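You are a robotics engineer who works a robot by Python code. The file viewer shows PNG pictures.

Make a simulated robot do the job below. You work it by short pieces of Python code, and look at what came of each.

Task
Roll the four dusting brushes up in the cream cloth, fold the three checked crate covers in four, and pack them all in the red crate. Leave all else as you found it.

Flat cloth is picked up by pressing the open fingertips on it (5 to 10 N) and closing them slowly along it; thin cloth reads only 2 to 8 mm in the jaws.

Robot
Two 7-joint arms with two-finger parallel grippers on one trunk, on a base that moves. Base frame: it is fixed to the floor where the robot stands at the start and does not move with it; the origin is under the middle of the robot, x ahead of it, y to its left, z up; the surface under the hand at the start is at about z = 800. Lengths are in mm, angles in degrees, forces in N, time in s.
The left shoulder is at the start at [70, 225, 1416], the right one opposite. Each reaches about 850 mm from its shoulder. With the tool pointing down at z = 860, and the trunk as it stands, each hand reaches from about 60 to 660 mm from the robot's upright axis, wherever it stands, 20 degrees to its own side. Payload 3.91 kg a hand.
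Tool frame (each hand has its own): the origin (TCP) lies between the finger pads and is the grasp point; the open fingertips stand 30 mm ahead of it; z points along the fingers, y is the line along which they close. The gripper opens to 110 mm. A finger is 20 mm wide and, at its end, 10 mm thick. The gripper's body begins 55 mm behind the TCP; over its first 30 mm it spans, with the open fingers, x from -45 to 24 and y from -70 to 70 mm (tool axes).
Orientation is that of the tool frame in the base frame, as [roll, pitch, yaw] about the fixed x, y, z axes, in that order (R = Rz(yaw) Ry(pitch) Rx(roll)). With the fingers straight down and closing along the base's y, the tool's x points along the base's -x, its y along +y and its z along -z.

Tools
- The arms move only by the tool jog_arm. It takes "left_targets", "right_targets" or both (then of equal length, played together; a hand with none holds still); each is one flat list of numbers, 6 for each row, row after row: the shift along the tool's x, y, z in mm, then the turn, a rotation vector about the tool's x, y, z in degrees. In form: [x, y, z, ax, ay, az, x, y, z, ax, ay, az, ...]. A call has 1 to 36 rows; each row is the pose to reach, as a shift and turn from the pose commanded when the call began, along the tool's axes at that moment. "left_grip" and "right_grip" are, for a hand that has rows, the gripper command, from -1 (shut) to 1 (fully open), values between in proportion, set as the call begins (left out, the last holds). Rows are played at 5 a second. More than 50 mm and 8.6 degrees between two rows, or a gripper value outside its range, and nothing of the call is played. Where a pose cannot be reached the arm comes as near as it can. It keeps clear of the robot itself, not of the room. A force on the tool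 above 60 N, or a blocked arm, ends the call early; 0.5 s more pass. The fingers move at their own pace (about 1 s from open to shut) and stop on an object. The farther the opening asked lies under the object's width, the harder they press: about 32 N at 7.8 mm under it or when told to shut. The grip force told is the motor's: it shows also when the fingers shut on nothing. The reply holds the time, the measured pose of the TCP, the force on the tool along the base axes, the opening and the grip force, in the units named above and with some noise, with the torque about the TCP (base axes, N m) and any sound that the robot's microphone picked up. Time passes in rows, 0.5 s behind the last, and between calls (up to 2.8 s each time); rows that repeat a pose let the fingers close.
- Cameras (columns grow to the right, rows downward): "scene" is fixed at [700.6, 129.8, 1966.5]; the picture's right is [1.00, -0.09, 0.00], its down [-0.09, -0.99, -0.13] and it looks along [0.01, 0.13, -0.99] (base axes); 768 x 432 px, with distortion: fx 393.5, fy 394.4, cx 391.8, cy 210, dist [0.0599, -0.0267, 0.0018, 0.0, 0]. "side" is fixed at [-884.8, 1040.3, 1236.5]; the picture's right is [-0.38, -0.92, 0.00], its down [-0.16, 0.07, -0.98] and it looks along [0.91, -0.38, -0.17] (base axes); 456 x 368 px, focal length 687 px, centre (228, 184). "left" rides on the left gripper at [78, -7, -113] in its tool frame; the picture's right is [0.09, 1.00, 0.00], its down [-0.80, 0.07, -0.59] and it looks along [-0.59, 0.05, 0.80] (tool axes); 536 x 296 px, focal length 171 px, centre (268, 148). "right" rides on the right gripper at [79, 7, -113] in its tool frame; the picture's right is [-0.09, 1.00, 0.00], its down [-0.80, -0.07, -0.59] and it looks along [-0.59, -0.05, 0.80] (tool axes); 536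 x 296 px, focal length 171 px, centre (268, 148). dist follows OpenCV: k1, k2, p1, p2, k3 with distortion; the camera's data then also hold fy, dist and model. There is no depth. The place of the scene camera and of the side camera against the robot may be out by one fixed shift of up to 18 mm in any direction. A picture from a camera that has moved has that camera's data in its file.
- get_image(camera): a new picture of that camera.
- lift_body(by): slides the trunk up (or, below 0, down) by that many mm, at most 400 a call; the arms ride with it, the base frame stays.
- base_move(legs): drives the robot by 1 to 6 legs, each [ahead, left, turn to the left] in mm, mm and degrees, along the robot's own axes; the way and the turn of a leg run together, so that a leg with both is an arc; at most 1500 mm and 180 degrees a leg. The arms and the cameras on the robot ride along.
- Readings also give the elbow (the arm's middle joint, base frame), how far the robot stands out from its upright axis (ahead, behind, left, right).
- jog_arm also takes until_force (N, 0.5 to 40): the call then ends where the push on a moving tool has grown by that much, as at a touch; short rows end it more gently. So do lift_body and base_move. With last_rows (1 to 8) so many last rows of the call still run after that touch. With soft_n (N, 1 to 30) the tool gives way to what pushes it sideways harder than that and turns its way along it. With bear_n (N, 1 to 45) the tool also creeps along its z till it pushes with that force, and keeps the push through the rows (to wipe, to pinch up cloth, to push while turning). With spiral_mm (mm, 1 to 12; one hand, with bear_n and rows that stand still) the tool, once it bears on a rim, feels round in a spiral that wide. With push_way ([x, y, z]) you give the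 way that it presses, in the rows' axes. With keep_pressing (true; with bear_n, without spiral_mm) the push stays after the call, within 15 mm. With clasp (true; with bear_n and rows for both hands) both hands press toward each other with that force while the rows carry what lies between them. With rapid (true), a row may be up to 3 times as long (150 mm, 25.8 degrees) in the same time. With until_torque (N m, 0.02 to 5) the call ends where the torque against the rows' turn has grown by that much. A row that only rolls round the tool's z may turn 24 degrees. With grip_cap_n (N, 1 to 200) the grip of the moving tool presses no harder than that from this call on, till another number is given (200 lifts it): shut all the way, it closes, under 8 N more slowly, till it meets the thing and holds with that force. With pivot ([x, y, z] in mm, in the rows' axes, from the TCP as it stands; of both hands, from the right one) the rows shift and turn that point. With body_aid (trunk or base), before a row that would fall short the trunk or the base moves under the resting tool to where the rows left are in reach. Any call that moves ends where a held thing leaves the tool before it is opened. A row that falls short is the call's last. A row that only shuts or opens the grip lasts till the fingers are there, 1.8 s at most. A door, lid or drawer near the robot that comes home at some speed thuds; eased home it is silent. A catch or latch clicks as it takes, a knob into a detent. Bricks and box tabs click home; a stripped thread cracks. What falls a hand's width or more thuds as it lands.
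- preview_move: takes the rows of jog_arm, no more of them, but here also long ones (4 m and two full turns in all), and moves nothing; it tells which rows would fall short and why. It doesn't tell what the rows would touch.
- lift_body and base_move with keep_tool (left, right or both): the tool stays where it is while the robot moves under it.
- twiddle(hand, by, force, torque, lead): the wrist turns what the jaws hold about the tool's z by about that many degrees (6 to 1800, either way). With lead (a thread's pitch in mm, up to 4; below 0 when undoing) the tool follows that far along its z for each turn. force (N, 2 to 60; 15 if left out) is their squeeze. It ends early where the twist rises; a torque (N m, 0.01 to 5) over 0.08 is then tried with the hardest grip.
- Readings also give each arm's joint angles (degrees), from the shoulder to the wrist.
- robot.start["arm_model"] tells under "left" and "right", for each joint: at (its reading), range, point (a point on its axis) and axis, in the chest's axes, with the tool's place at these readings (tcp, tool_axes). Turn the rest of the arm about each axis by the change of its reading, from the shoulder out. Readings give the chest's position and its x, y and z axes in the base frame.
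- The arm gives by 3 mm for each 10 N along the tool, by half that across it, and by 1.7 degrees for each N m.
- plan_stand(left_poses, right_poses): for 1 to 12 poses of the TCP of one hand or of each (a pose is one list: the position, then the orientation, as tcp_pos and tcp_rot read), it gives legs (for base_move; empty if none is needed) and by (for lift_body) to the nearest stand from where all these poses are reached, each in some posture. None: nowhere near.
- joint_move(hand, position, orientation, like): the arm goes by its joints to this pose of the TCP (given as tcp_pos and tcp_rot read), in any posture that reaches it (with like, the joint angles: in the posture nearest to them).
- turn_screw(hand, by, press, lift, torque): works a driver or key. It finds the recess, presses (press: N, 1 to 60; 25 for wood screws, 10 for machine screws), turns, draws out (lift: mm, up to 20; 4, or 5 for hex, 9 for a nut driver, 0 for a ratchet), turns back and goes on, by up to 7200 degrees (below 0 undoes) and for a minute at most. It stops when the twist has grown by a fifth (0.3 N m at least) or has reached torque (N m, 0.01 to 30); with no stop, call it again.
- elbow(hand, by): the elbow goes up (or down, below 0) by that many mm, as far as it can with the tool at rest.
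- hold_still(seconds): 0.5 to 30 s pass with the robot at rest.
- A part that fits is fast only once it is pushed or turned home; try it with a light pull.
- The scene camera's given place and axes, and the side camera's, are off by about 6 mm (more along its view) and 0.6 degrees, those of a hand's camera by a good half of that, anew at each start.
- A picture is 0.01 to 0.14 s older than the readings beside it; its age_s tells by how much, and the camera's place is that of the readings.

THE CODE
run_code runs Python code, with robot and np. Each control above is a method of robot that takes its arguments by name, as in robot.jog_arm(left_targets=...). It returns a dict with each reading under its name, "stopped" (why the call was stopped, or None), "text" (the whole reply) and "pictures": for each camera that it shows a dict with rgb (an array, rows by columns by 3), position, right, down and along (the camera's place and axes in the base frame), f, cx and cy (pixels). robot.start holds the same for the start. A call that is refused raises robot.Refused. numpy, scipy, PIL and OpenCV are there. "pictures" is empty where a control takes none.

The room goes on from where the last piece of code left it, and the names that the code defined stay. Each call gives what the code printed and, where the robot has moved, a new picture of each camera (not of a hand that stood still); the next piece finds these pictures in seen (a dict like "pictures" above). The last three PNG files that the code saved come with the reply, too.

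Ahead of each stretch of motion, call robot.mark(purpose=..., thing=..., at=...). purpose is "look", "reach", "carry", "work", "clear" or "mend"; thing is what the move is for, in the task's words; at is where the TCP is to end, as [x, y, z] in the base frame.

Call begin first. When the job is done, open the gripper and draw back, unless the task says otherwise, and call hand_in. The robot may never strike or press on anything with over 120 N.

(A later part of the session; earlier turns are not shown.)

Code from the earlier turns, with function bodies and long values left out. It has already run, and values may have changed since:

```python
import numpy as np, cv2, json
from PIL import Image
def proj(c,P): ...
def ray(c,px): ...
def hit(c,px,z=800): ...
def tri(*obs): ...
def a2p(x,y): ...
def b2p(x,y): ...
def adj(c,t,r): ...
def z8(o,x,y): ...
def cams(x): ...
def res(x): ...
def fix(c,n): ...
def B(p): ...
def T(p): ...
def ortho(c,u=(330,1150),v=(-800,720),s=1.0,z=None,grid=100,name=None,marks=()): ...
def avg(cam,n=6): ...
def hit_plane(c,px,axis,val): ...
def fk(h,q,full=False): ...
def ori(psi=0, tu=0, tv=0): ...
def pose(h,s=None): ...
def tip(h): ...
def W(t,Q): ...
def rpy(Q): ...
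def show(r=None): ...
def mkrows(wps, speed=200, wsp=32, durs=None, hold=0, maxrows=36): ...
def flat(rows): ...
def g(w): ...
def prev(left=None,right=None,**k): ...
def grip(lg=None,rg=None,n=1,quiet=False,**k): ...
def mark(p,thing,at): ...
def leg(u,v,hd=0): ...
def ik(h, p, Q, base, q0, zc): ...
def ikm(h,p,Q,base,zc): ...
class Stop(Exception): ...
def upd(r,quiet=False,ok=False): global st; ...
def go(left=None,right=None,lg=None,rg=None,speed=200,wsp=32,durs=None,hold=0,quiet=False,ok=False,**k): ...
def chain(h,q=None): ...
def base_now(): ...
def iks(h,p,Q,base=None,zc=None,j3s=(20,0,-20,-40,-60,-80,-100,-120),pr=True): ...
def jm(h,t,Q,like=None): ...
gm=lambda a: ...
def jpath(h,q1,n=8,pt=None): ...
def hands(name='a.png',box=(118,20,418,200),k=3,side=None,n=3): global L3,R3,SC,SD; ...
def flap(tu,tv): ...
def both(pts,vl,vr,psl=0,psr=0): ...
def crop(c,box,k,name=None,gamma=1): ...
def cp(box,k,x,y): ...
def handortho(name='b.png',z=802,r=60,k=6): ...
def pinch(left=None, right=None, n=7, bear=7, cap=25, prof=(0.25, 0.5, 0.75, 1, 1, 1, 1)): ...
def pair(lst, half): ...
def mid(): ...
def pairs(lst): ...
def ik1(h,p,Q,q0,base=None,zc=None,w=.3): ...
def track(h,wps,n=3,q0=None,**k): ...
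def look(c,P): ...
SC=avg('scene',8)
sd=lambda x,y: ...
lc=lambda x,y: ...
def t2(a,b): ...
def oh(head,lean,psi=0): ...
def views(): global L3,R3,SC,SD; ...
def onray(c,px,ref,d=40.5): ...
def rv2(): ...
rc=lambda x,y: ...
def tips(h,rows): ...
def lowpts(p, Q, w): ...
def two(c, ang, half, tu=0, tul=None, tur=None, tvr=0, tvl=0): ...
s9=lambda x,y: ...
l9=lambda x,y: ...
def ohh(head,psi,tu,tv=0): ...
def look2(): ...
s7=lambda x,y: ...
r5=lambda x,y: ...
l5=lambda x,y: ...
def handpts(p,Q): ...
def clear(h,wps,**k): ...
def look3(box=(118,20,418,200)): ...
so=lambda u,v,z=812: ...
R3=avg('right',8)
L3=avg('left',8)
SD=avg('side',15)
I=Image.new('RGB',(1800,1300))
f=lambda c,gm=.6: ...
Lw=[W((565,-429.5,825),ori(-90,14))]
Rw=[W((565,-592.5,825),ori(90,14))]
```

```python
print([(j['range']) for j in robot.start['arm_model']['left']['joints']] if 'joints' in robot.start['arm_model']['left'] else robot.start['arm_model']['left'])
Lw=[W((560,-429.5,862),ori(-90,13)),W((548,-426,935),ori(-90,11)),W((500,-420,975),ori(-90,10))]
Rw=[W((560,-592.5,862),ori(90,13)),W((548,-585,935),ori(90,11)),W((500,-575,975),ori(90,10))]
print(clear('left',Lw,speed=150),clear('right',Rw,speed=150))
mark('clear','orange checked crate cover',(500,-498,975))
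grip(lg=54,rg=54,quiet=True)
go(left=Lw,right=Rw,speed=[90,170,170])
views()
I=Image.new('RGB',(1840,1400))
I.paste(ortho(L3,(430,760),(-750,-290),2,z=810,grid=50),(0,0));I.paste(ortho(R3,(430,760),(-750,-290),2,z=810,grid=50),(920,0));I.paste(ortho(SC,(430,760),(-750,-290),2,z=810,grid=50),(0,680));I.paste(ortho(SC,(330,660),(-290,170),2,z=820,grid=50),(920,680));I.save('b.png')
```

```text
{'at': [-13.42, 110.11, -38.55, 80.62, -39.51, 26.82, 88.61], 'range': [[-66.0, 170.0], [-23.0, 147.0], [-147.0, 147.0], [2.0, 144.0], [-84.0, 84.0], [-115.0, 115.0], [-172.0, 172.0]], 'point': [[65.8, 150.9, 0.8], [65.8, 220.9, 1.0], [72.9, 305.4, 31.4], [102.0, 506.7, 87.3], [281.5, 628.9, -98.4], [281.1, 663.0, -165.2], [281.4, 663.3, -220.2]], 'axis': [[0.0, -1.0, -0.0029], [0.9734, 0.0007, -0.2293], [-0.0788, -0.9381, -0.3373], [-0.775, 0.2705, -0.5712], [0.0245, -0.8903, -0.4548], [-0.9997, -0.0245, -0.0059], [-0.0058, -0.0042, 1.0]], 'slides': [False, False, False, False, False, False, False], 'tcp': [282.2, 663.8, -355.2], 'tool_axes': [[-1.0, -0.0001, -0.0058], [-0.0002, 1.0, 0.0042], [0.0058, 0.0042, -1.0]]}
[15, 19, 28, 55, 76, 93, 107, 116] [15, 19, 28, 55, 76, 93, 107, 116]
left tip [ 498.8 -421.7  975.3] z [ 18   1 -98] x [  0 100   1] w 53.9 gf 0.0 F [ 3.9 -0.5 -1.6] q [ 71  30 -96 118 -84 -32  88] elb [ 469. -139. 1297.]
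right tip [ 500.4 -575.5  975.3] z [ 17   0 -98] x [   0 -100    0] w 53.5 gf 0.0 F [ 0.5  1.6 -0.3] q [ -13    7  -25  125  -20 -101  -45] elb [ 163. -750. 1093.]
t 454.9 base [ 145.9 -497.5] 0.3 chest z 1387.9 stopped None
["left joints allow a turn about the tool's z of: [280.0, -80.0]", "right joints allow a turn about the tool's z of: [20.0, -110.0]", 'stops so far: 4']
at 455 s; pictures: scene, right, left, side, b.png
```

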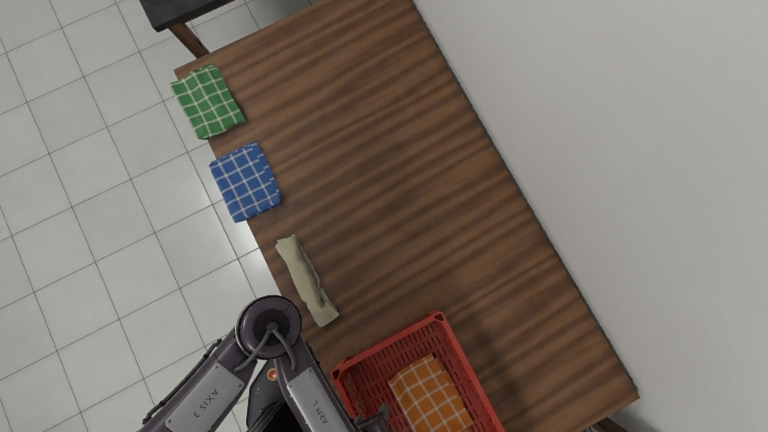

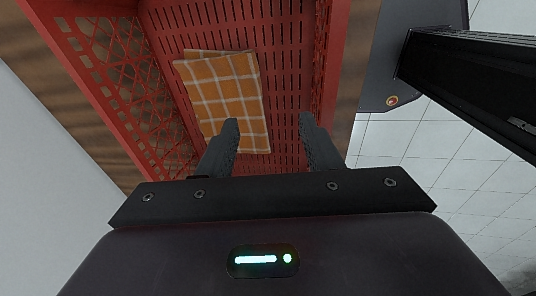

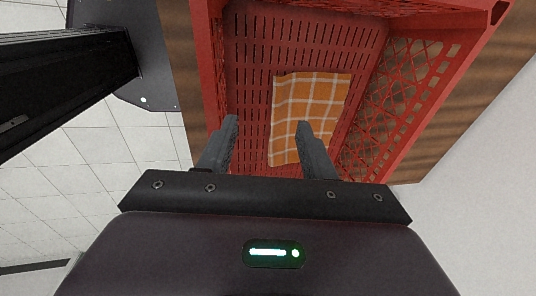

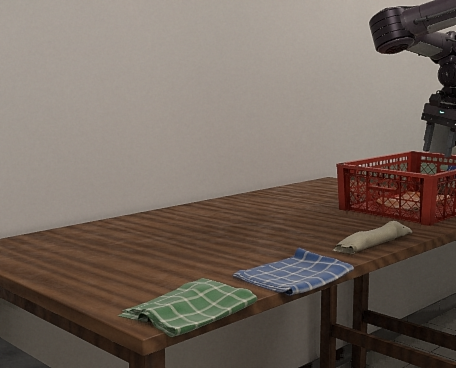

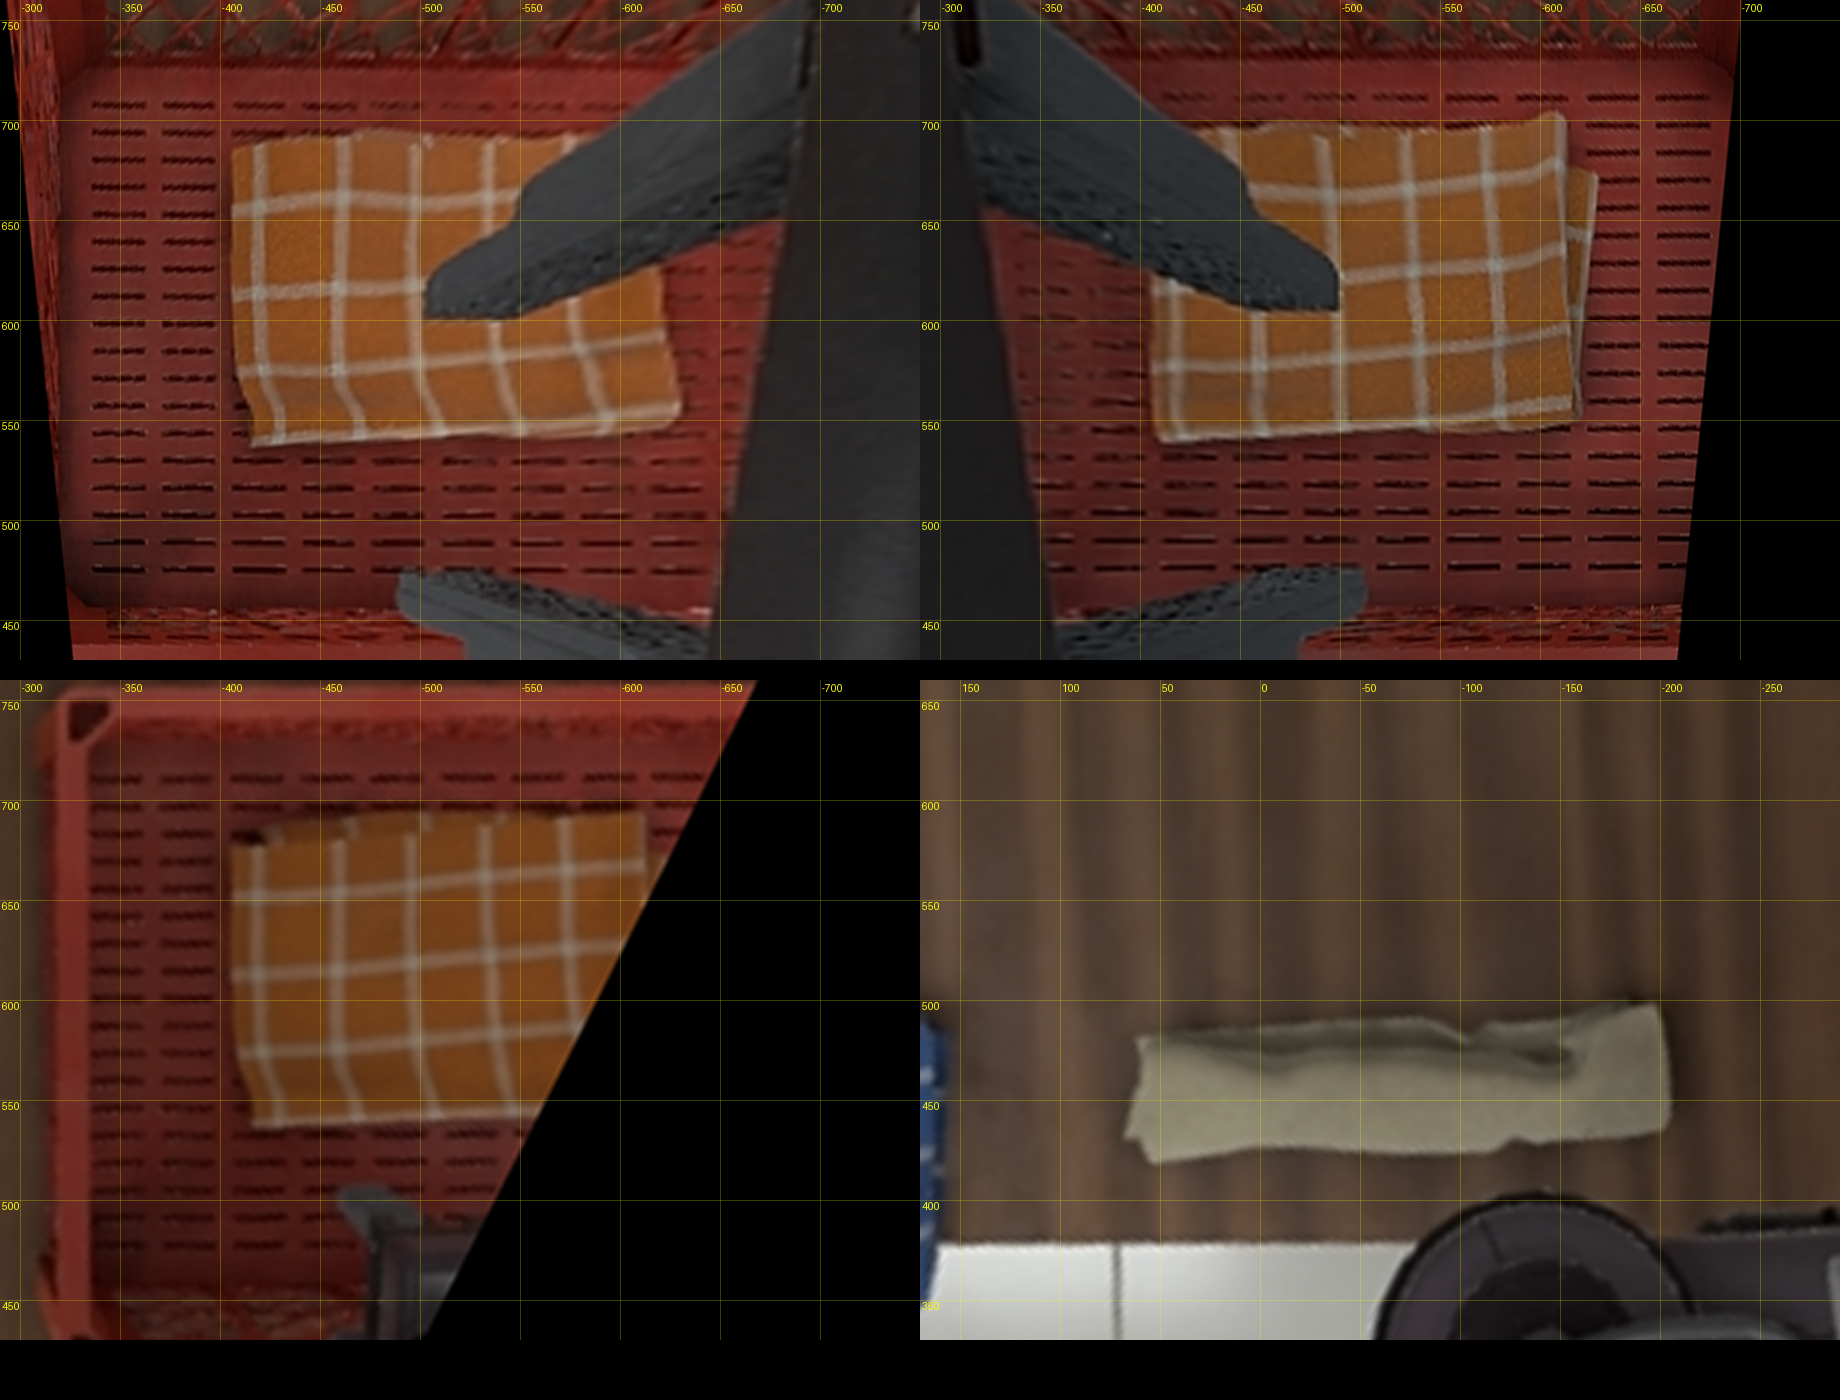

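```python
def rollpath(vc=-512,h=68,uend=492,lean=-28):
    pts=[(610,1000,12),(615,890,4),(570,850,-8),(520,828,-22),(uend,816,lean)]
    return both(pts,vc+h,vc-h,-90,90)
for ue,ln in ((492,-28),(497,-24),(505,-18)):
    Lw,Rw=rollpath(uend=ue,lean=ln)
    print(ue,ln,clear('left',Lw,speed=150)[-6:],clear('right',Rw,speed=150)[-6:])
    print(prev(left=Lw,right=Rw)['text'][:0])
track('left',Lw,1);track('right',Rw,1)
crop(SD,(320,212,425,260),15,'a.png',gamma=.8)
```

```text
492 -28 [66, 48, 34, 27, 25, 17] [66, 47, 34, 27, 25, 17]
13 rows: every row is in reach

497 -24 [65, 49, 35, 27, 25, 14] [66, 48, 35, 27, 24, 14]
13 rows: every row is in reach

505 -18 [65, 50, 36, 28, 25, 11] [65, 49, 35, 28, 24, 11]
13 rows: every row is in reach

l [ 76  25 -92  99 -80 -25  72] 0.0 [ 487. -166. 1321.]
l [ 68  18 -98  78 -68 -21  57] 0.0 [ 483. -197. 1277.]
l [ 63  14 -98  69 -71 -12  54] 0.0 [ 477. -218. 1254.]
l [ 60   8 -99  57 -77  -1  48] 0.0 [ 472. -248. 1235.]
l [ 58  12 -99  65 -73  -7  52] 0.0 [ 465. -228. 1228.]
r [   4   -2  -18  110  -19 -103  -53] 0.0 [ 255. -708. 1090.]
r [  6  -1 -17  90 -18 -92 -54] 0.0 [ 267. -711. 1092.]
r [  5  -5 -13  83 -19 -97 -57] 0.0 [ 262. -691. 1092.]
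r [   5   -9   -8   76  -18 -105  -60] 0.0 [ 262. -671. 1095.]
r [   0   -7  -11   81  -19 -100  -58] 0.0 [ 237. -682. 1091.]
at 455 s; pictures: scene, side, a.png
```

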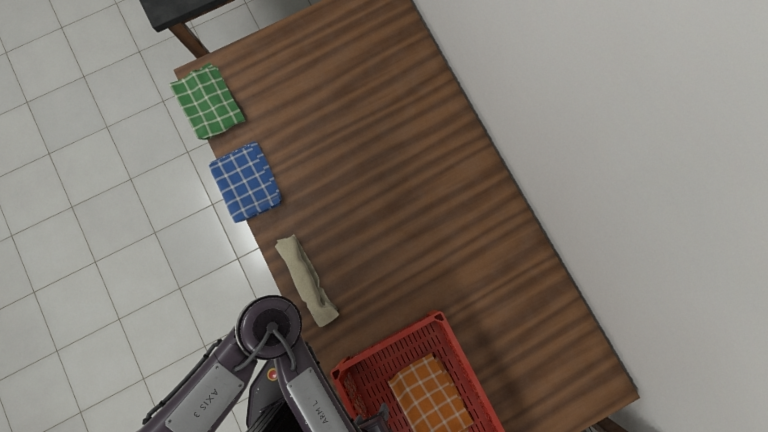

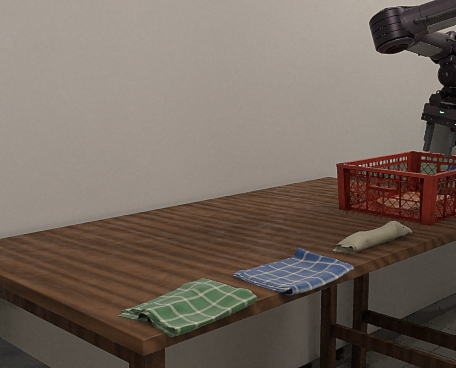

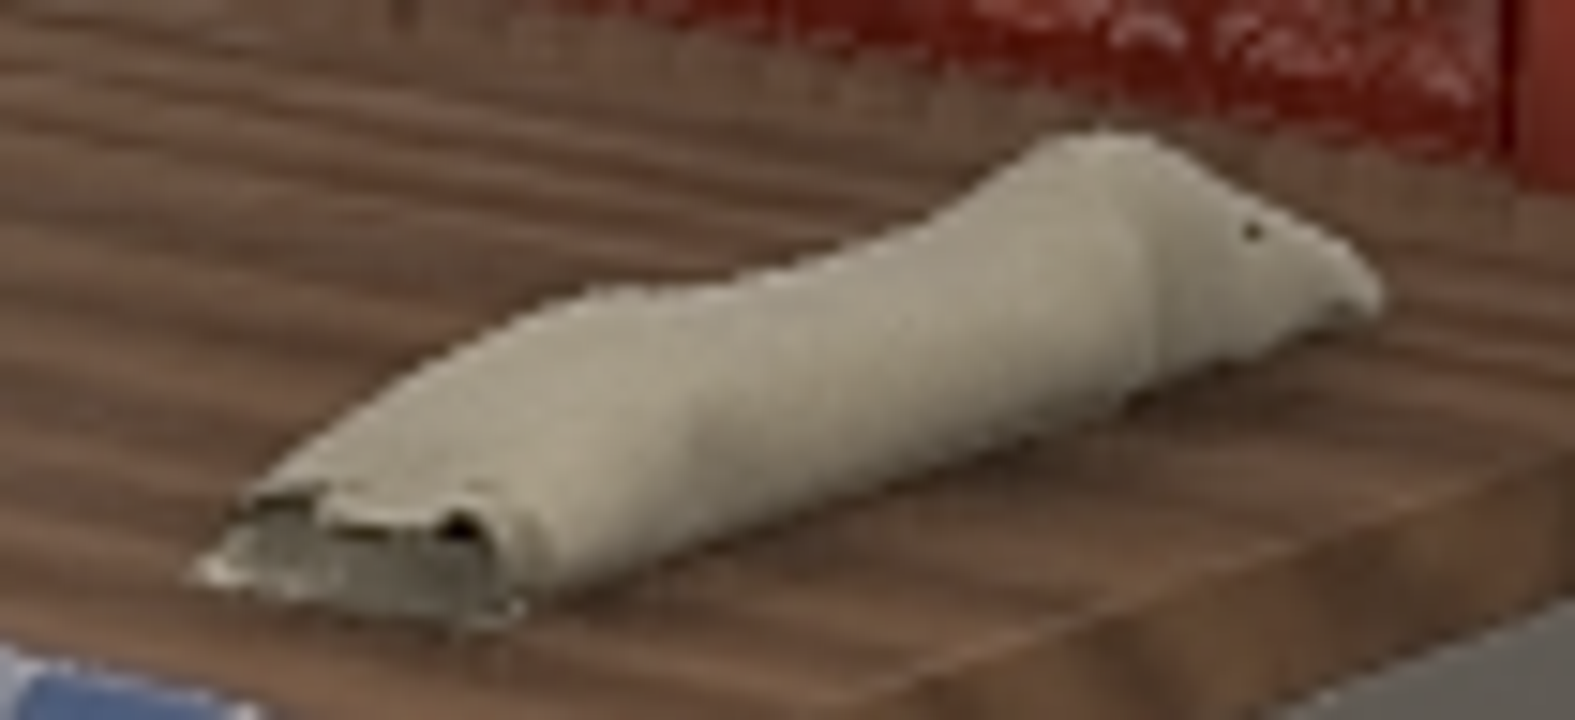

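```python
mark('reach','dusting brushes rolled in the cream cloth',(450,-70,865))
upd(robot.base_move(legs=[leg(105,-72,0)]),quiet=True)
Lw=[W((449,-4,862),ori(-90,0))];Rw=[W((450,-140,862),ori(90,0))]
go(left=Lw,right=Rw,lg=72,rg=72,speed=150)
views()
I=Image.new('RGB',(1800,1500))
for i,c in enumerate((L3,R3)):
    I.paste(ortho(c,(390,520),(-230,130),5,z=803,grid=20),(0,i*700))
I.save('b.png')
```

```text
left tip [448.5  -2.3 861.4] z [   0    0 -100] x [  0 100   0] w 71.9 gf 0.0 F [ 2.6 -0.8  1.6] q [  65   27 -107  100  -65  -27   70] elb [ 424.  266. 1265.]
right tip [ 449.5 -137.7  862.3] z [   0    0 -100] x [   0 -100    0] w 72.6 gf 0.0 F [1.8 0.1 1. ] q [-11   5 -26 104 -19 -92 -45] elb [ 137. -318. 1090.]
t 459.5 base [108.2 -77. ] -0.3 chest z 1388.0 stopped None
["left joints allow a turn about the tool's z of: [260.0, -110.0]", "right joints allow a turn about the tool's z of: [290.0, -170.0]", 'stops so far: 4']
at 459 s; pictures: scene, right, left, side, b.png
```

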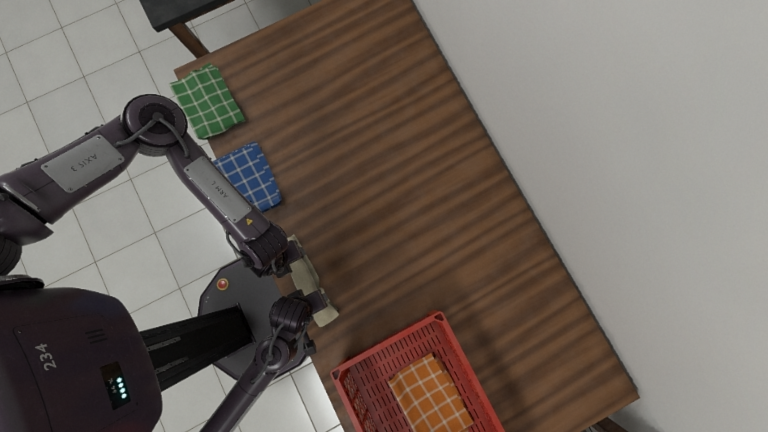

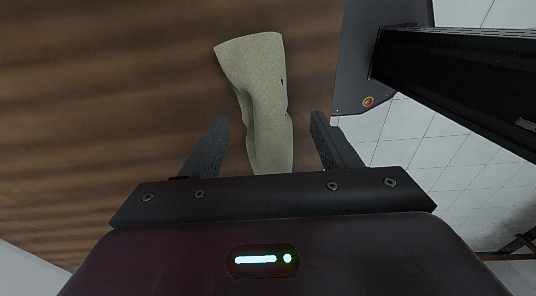

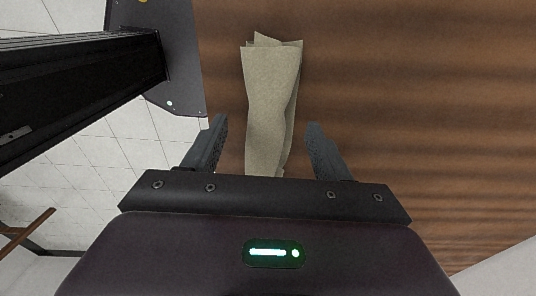

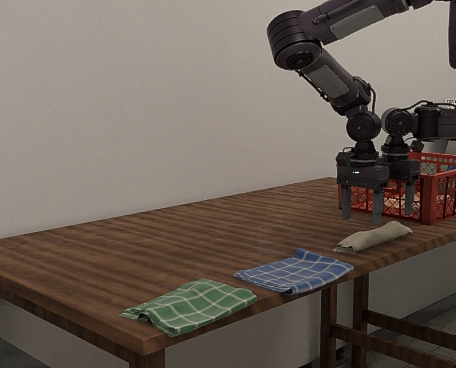

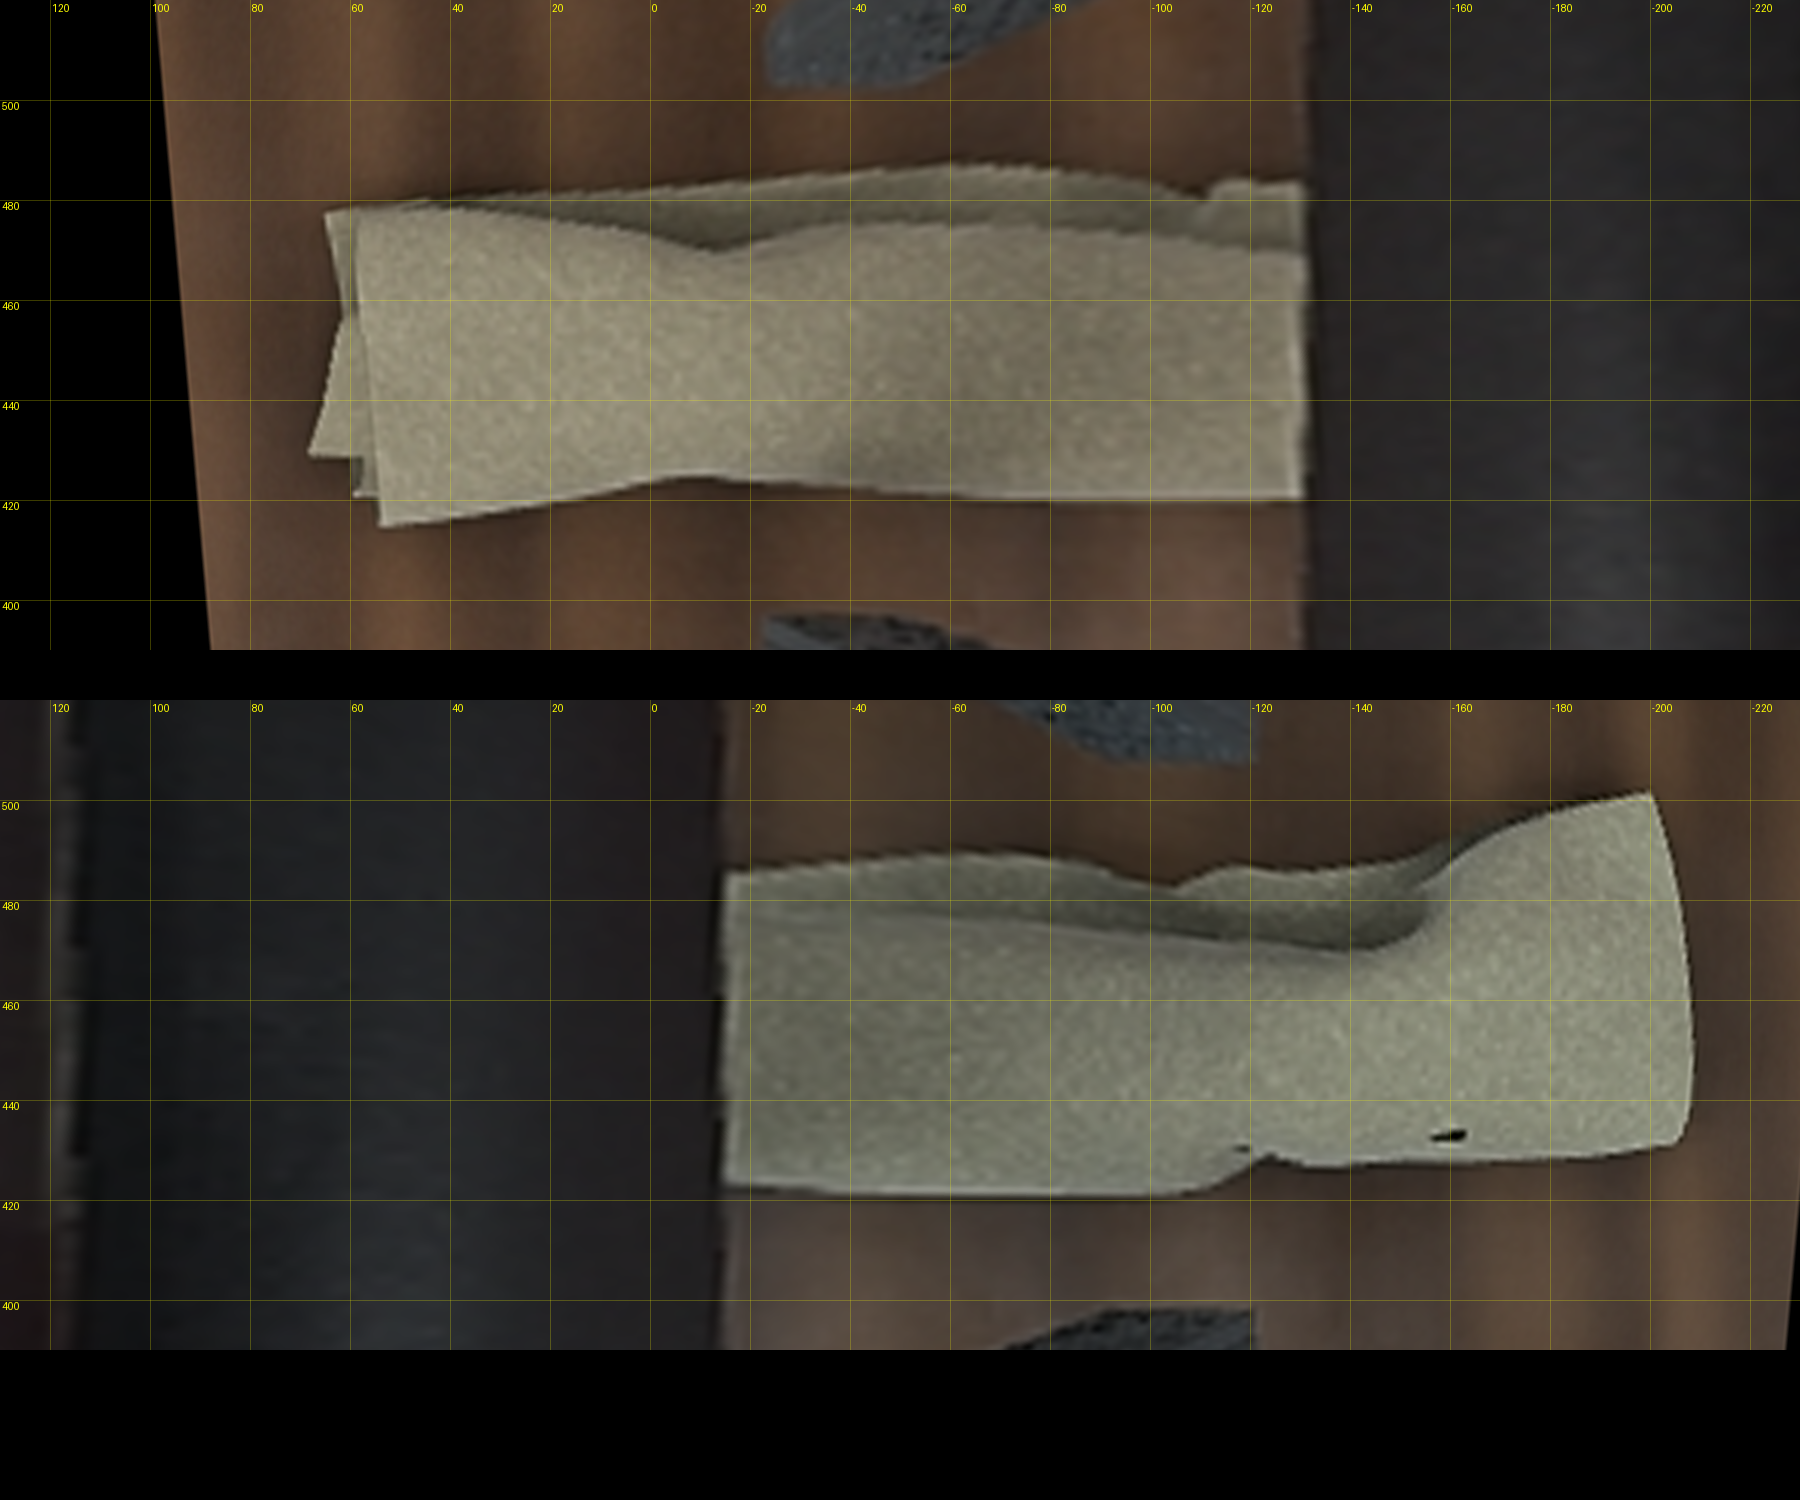

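```python
go(left=[W((451,-6,815),ori(-90,0)),W((451,-6,800.3),ori(-90,0))],right=[W((452,-135,815),ori(90,0)),W((452,-135,799.8),ori(90,0))],durs=[.6,.45],lg=76,rg=76)
mark('work','dusting brushes rolled in the cream cloth',(448,-70,801))
d={h:np.array([-3,0,0.])@pose(h)[1] for h in ('left','right')}
upd(robot.jog_arm(**{h+'_targets':[float(round(x,2)) for f in (.3,.6,1,1,1,1,1) for x in np.r_[d[h]*f,0,0,0]] for h in d},left_grip=-1.,right_grip=-1.,grip_cap_n=14))
hands('h.png')
```

```text
left tip [452.6  -4.8 801.4] z [   0    0 -100] x [  0 100   0] w 75.9 gf 0.1 F [ 3.  -1.9 -0.6] q [  59   23 -109   88  -57  -28   62] elb [ 416.  248. 1237.]
right tip [ 452.1 -135.9  799.9] z [   0    0 -100] x [   1 -100    0] w 75.5 gf 0.1 F [0.3 0.1 3.7] q [ -7   7 -30  92 -17 -82 -43] elb [ 156. -329. 1089.]
t 461.8 base [108.2 -77. ] -0.3 chest z 1388.0 stopped None
["left joints allow a turn about the tool's z of: [260.0, -290.0]", "right joints allow a turn about the tool's z of: [150.0, -260.0]", 'stops so far: 4']
left tip [450.3  -5.  801.5] z [   0    0 -100] x [ -1 100   0] w 31.7 gf 11.4 F [ 5.7 -1.7 -0.2] q [  59   23 -109   88  -57  -28   63] elb [ 416.  248. 1236.]
right tip [ 448.2 -135.8  800. ] z [  -1    0 -100] x [   1 -100    0] w 32.8 gf 14.4 F [-1.6  1.2  3.5] q [ -7   7 -30  92 -18 -82 -43] elb [ 153. -329. 1090.]
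t 466.1 base [108.1 -77. ] -0.3 chest z 1388.0 stopped None
["left joints allow a turn about the tool's z of: [260.0, -290.0]", "right joints allow a turn about the tool's z of: [150.0, -260.0]", 'stops so far: 4']
at 468 s; pictures: scene, right, left, side, h.png
```

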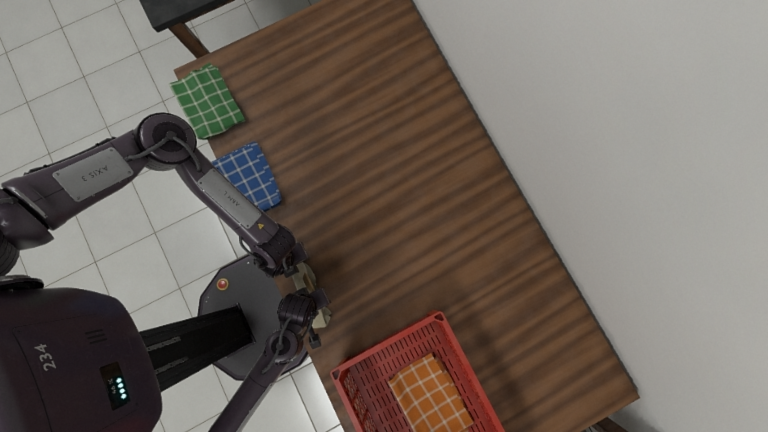

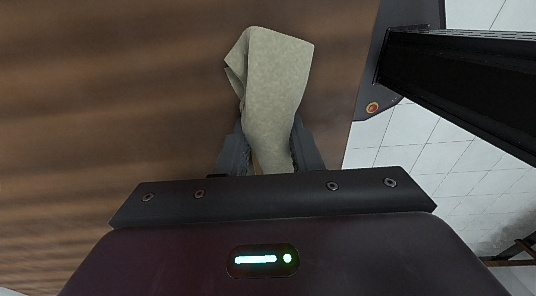

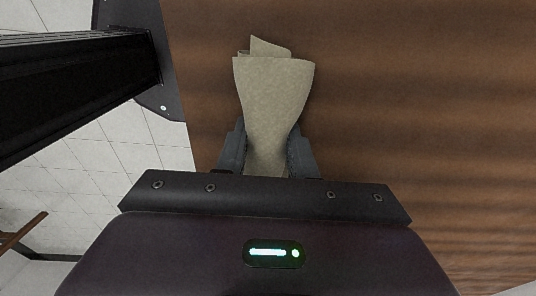

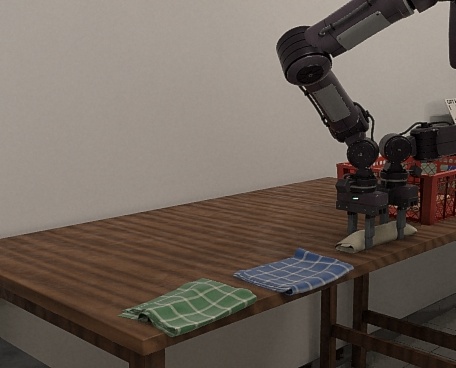

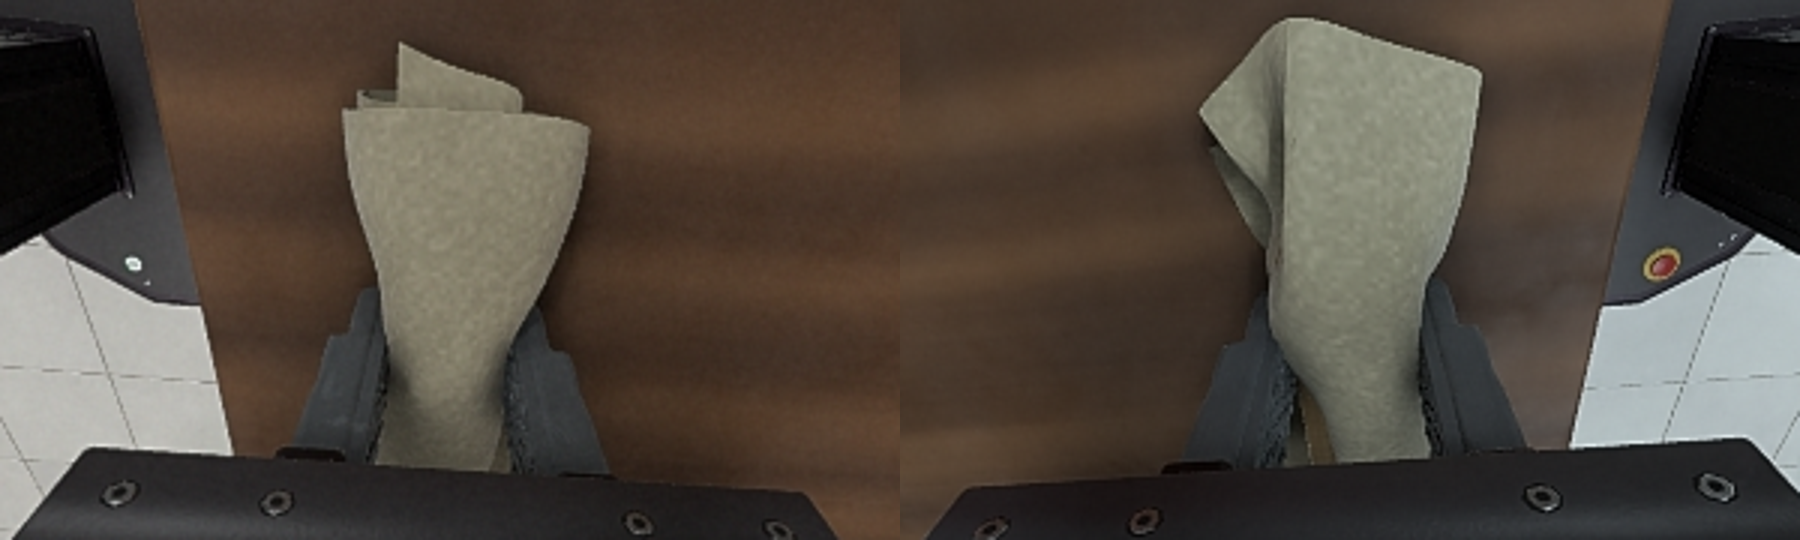

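```python
views()
I=Image.new('RGB',(1800,1000))
I.paste(f(L3,.7).crop((223,90,313,190)).resize((900,1000),Image.BICUBIC),(0,0))
I.paste(f(R3,.7).crop((223,90,313,190)).resize((900,1000),Image.BICUBIC),(900,0));I.save('b.png')
crop(SD,(325,205,430,260),15,'a.png',gamma=.8)
crop(SC,(275,230,355,335),10,'c.png',gamma=.8)
```

```text
at 474 s; pictures: b.png, a.png, c.png
```

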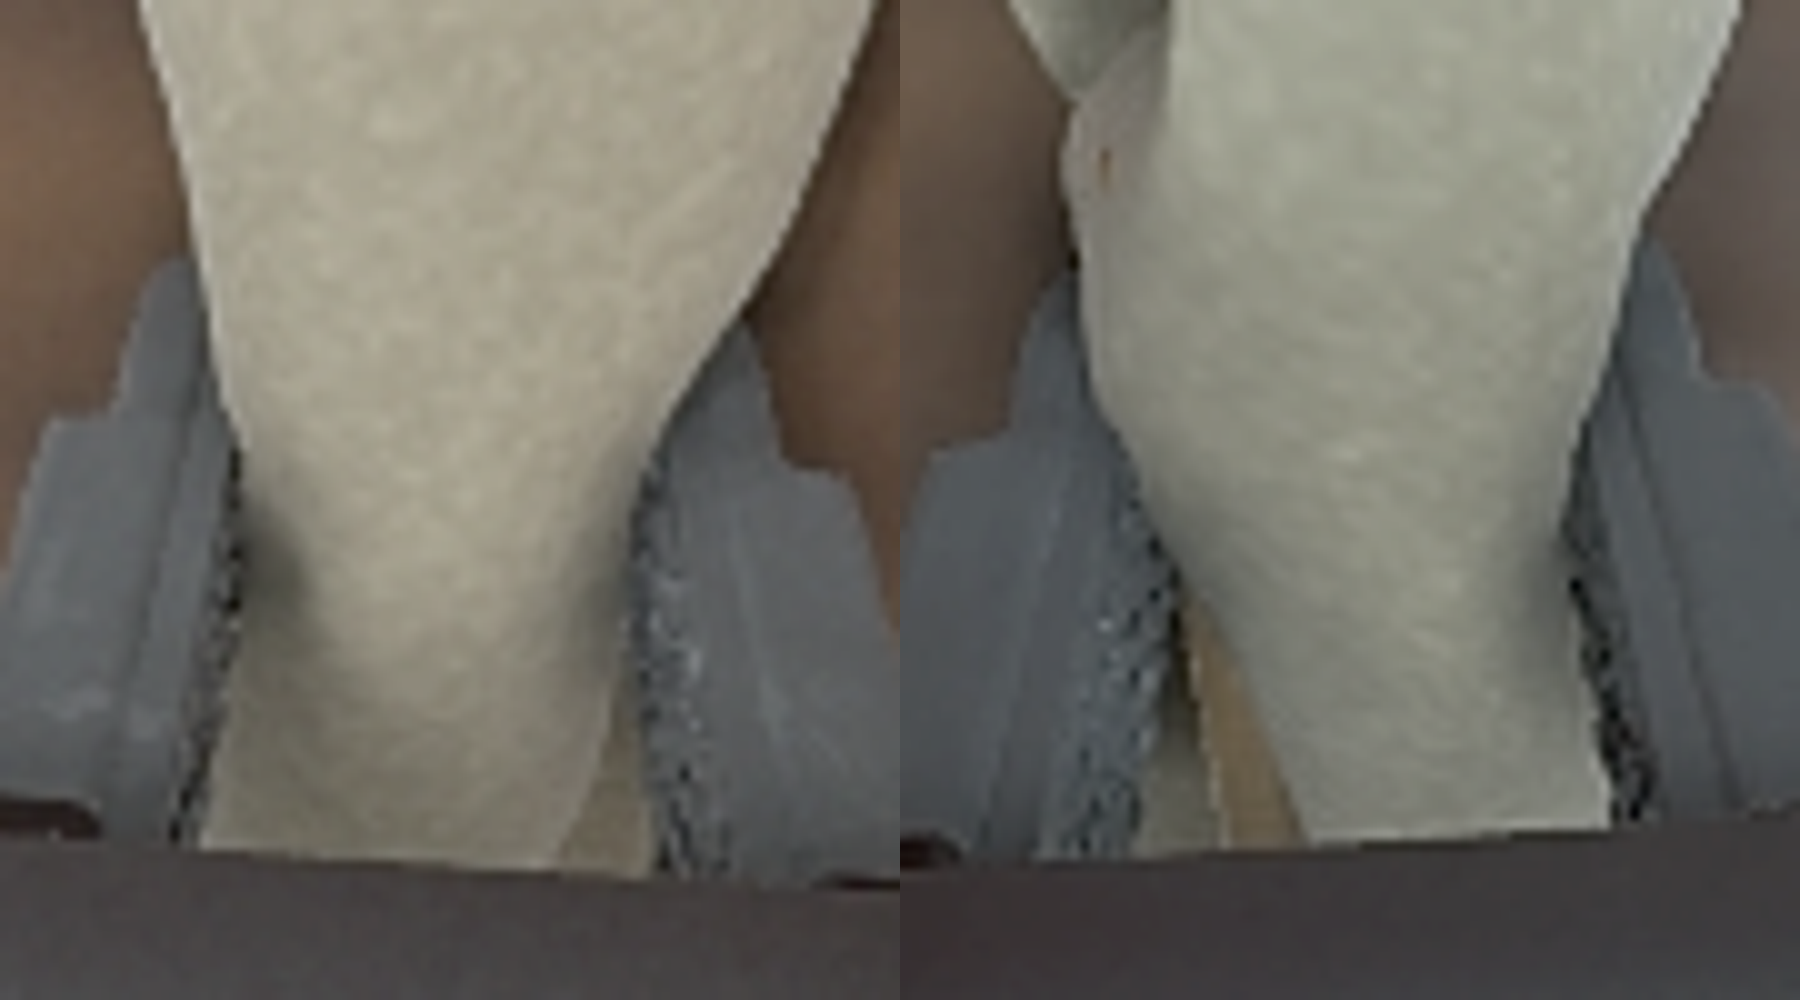

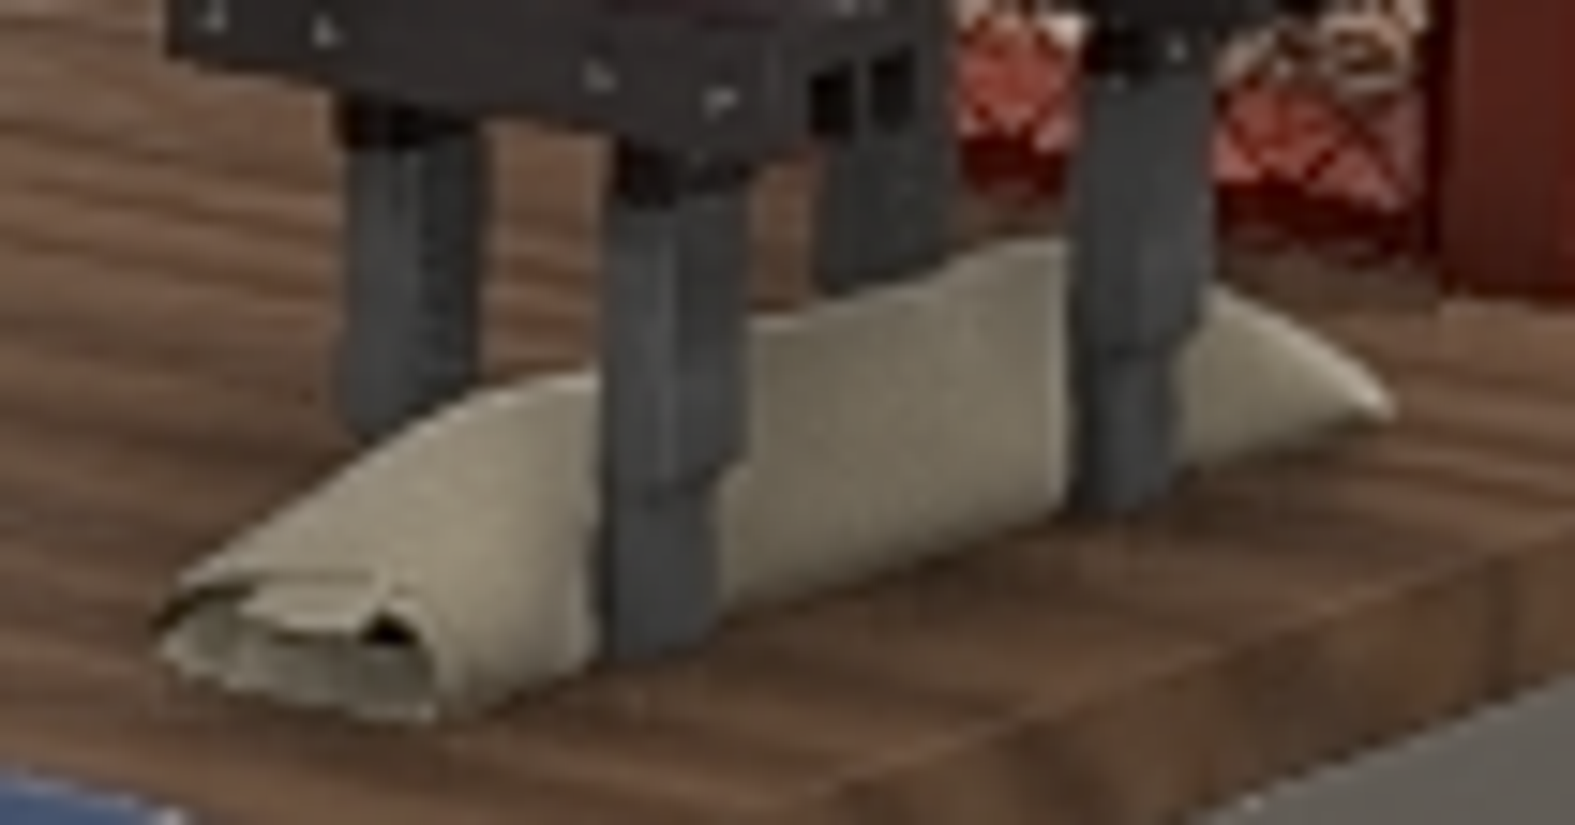

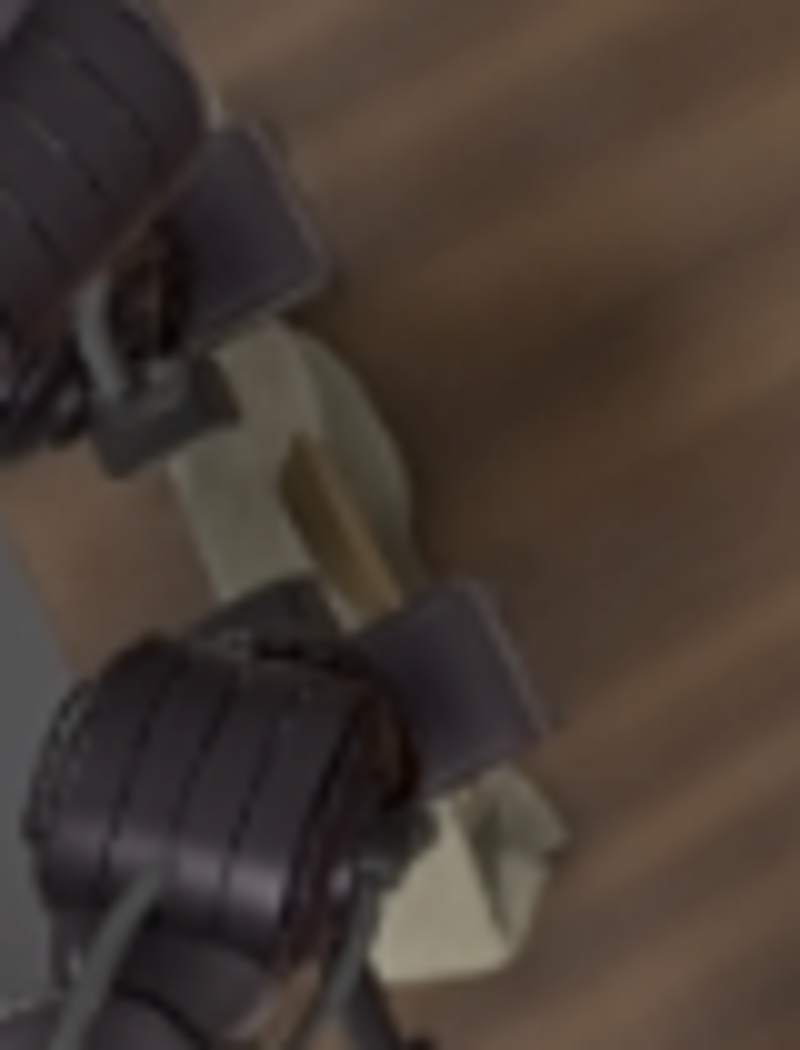

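```python
mark('mend','dusting brushes rolled in the cream cloth',(449,-70,806))
go(left=[W((450.3,-5,805),ori(-90,0))],right=[W((448.2,-135.8,805),ori(90,0))],lg=66,rg=66,durs=[.4],hold=3)
def look4():
    views()
    I=Image.new('RGB',(1800,1000))
    I.paste(f(L3,.7).crop((188,12,348,190)).resize((900,1000),Image.BICUBIC),(0,0))
    I.paste(f(R3,.7).crop((188,12,348,190)).resize((900,1000),Image.BICUBIC),(900,0));I.save('b.png')
    crop(SD,(325,205,430,260),15,'a.png',gamma=.8)
    crop(SC,(270,225,355,335),10,'c.png',gamma=.8)
look4()
```

```text
left tip [449.7  -5.1 804.4] z [   0    0 -100] x [  0 100   0] w 65.8 gf 0.0 F [ 4.   0.2 -1.5] q [  59   23 -109   89  -57  -28   63] elb [ 416.  250. 1237.]
right tip [ 449.1 -135.7  804.7] z [   0    0 -100] x [  -1 -100    0] w 66.0 gf 0.0 F [ 0.2  1.  -0.3] q [ -8   7 -29  93 -18 -82 -43] elb [ 151. -328. 1090.]
t 474.9 base [108.2 -77. ] -0.3 chest z 1388.0 stopped None
["left joints allow a turn about the tool's z of: [260.0, -290.0]", "right joints allow a turn about the tool's z of: [160.0, -260.0]", 'stops so far: 4']
at 475 s; pictures: scene, right, left, side, b.png, a.png, c.png
```

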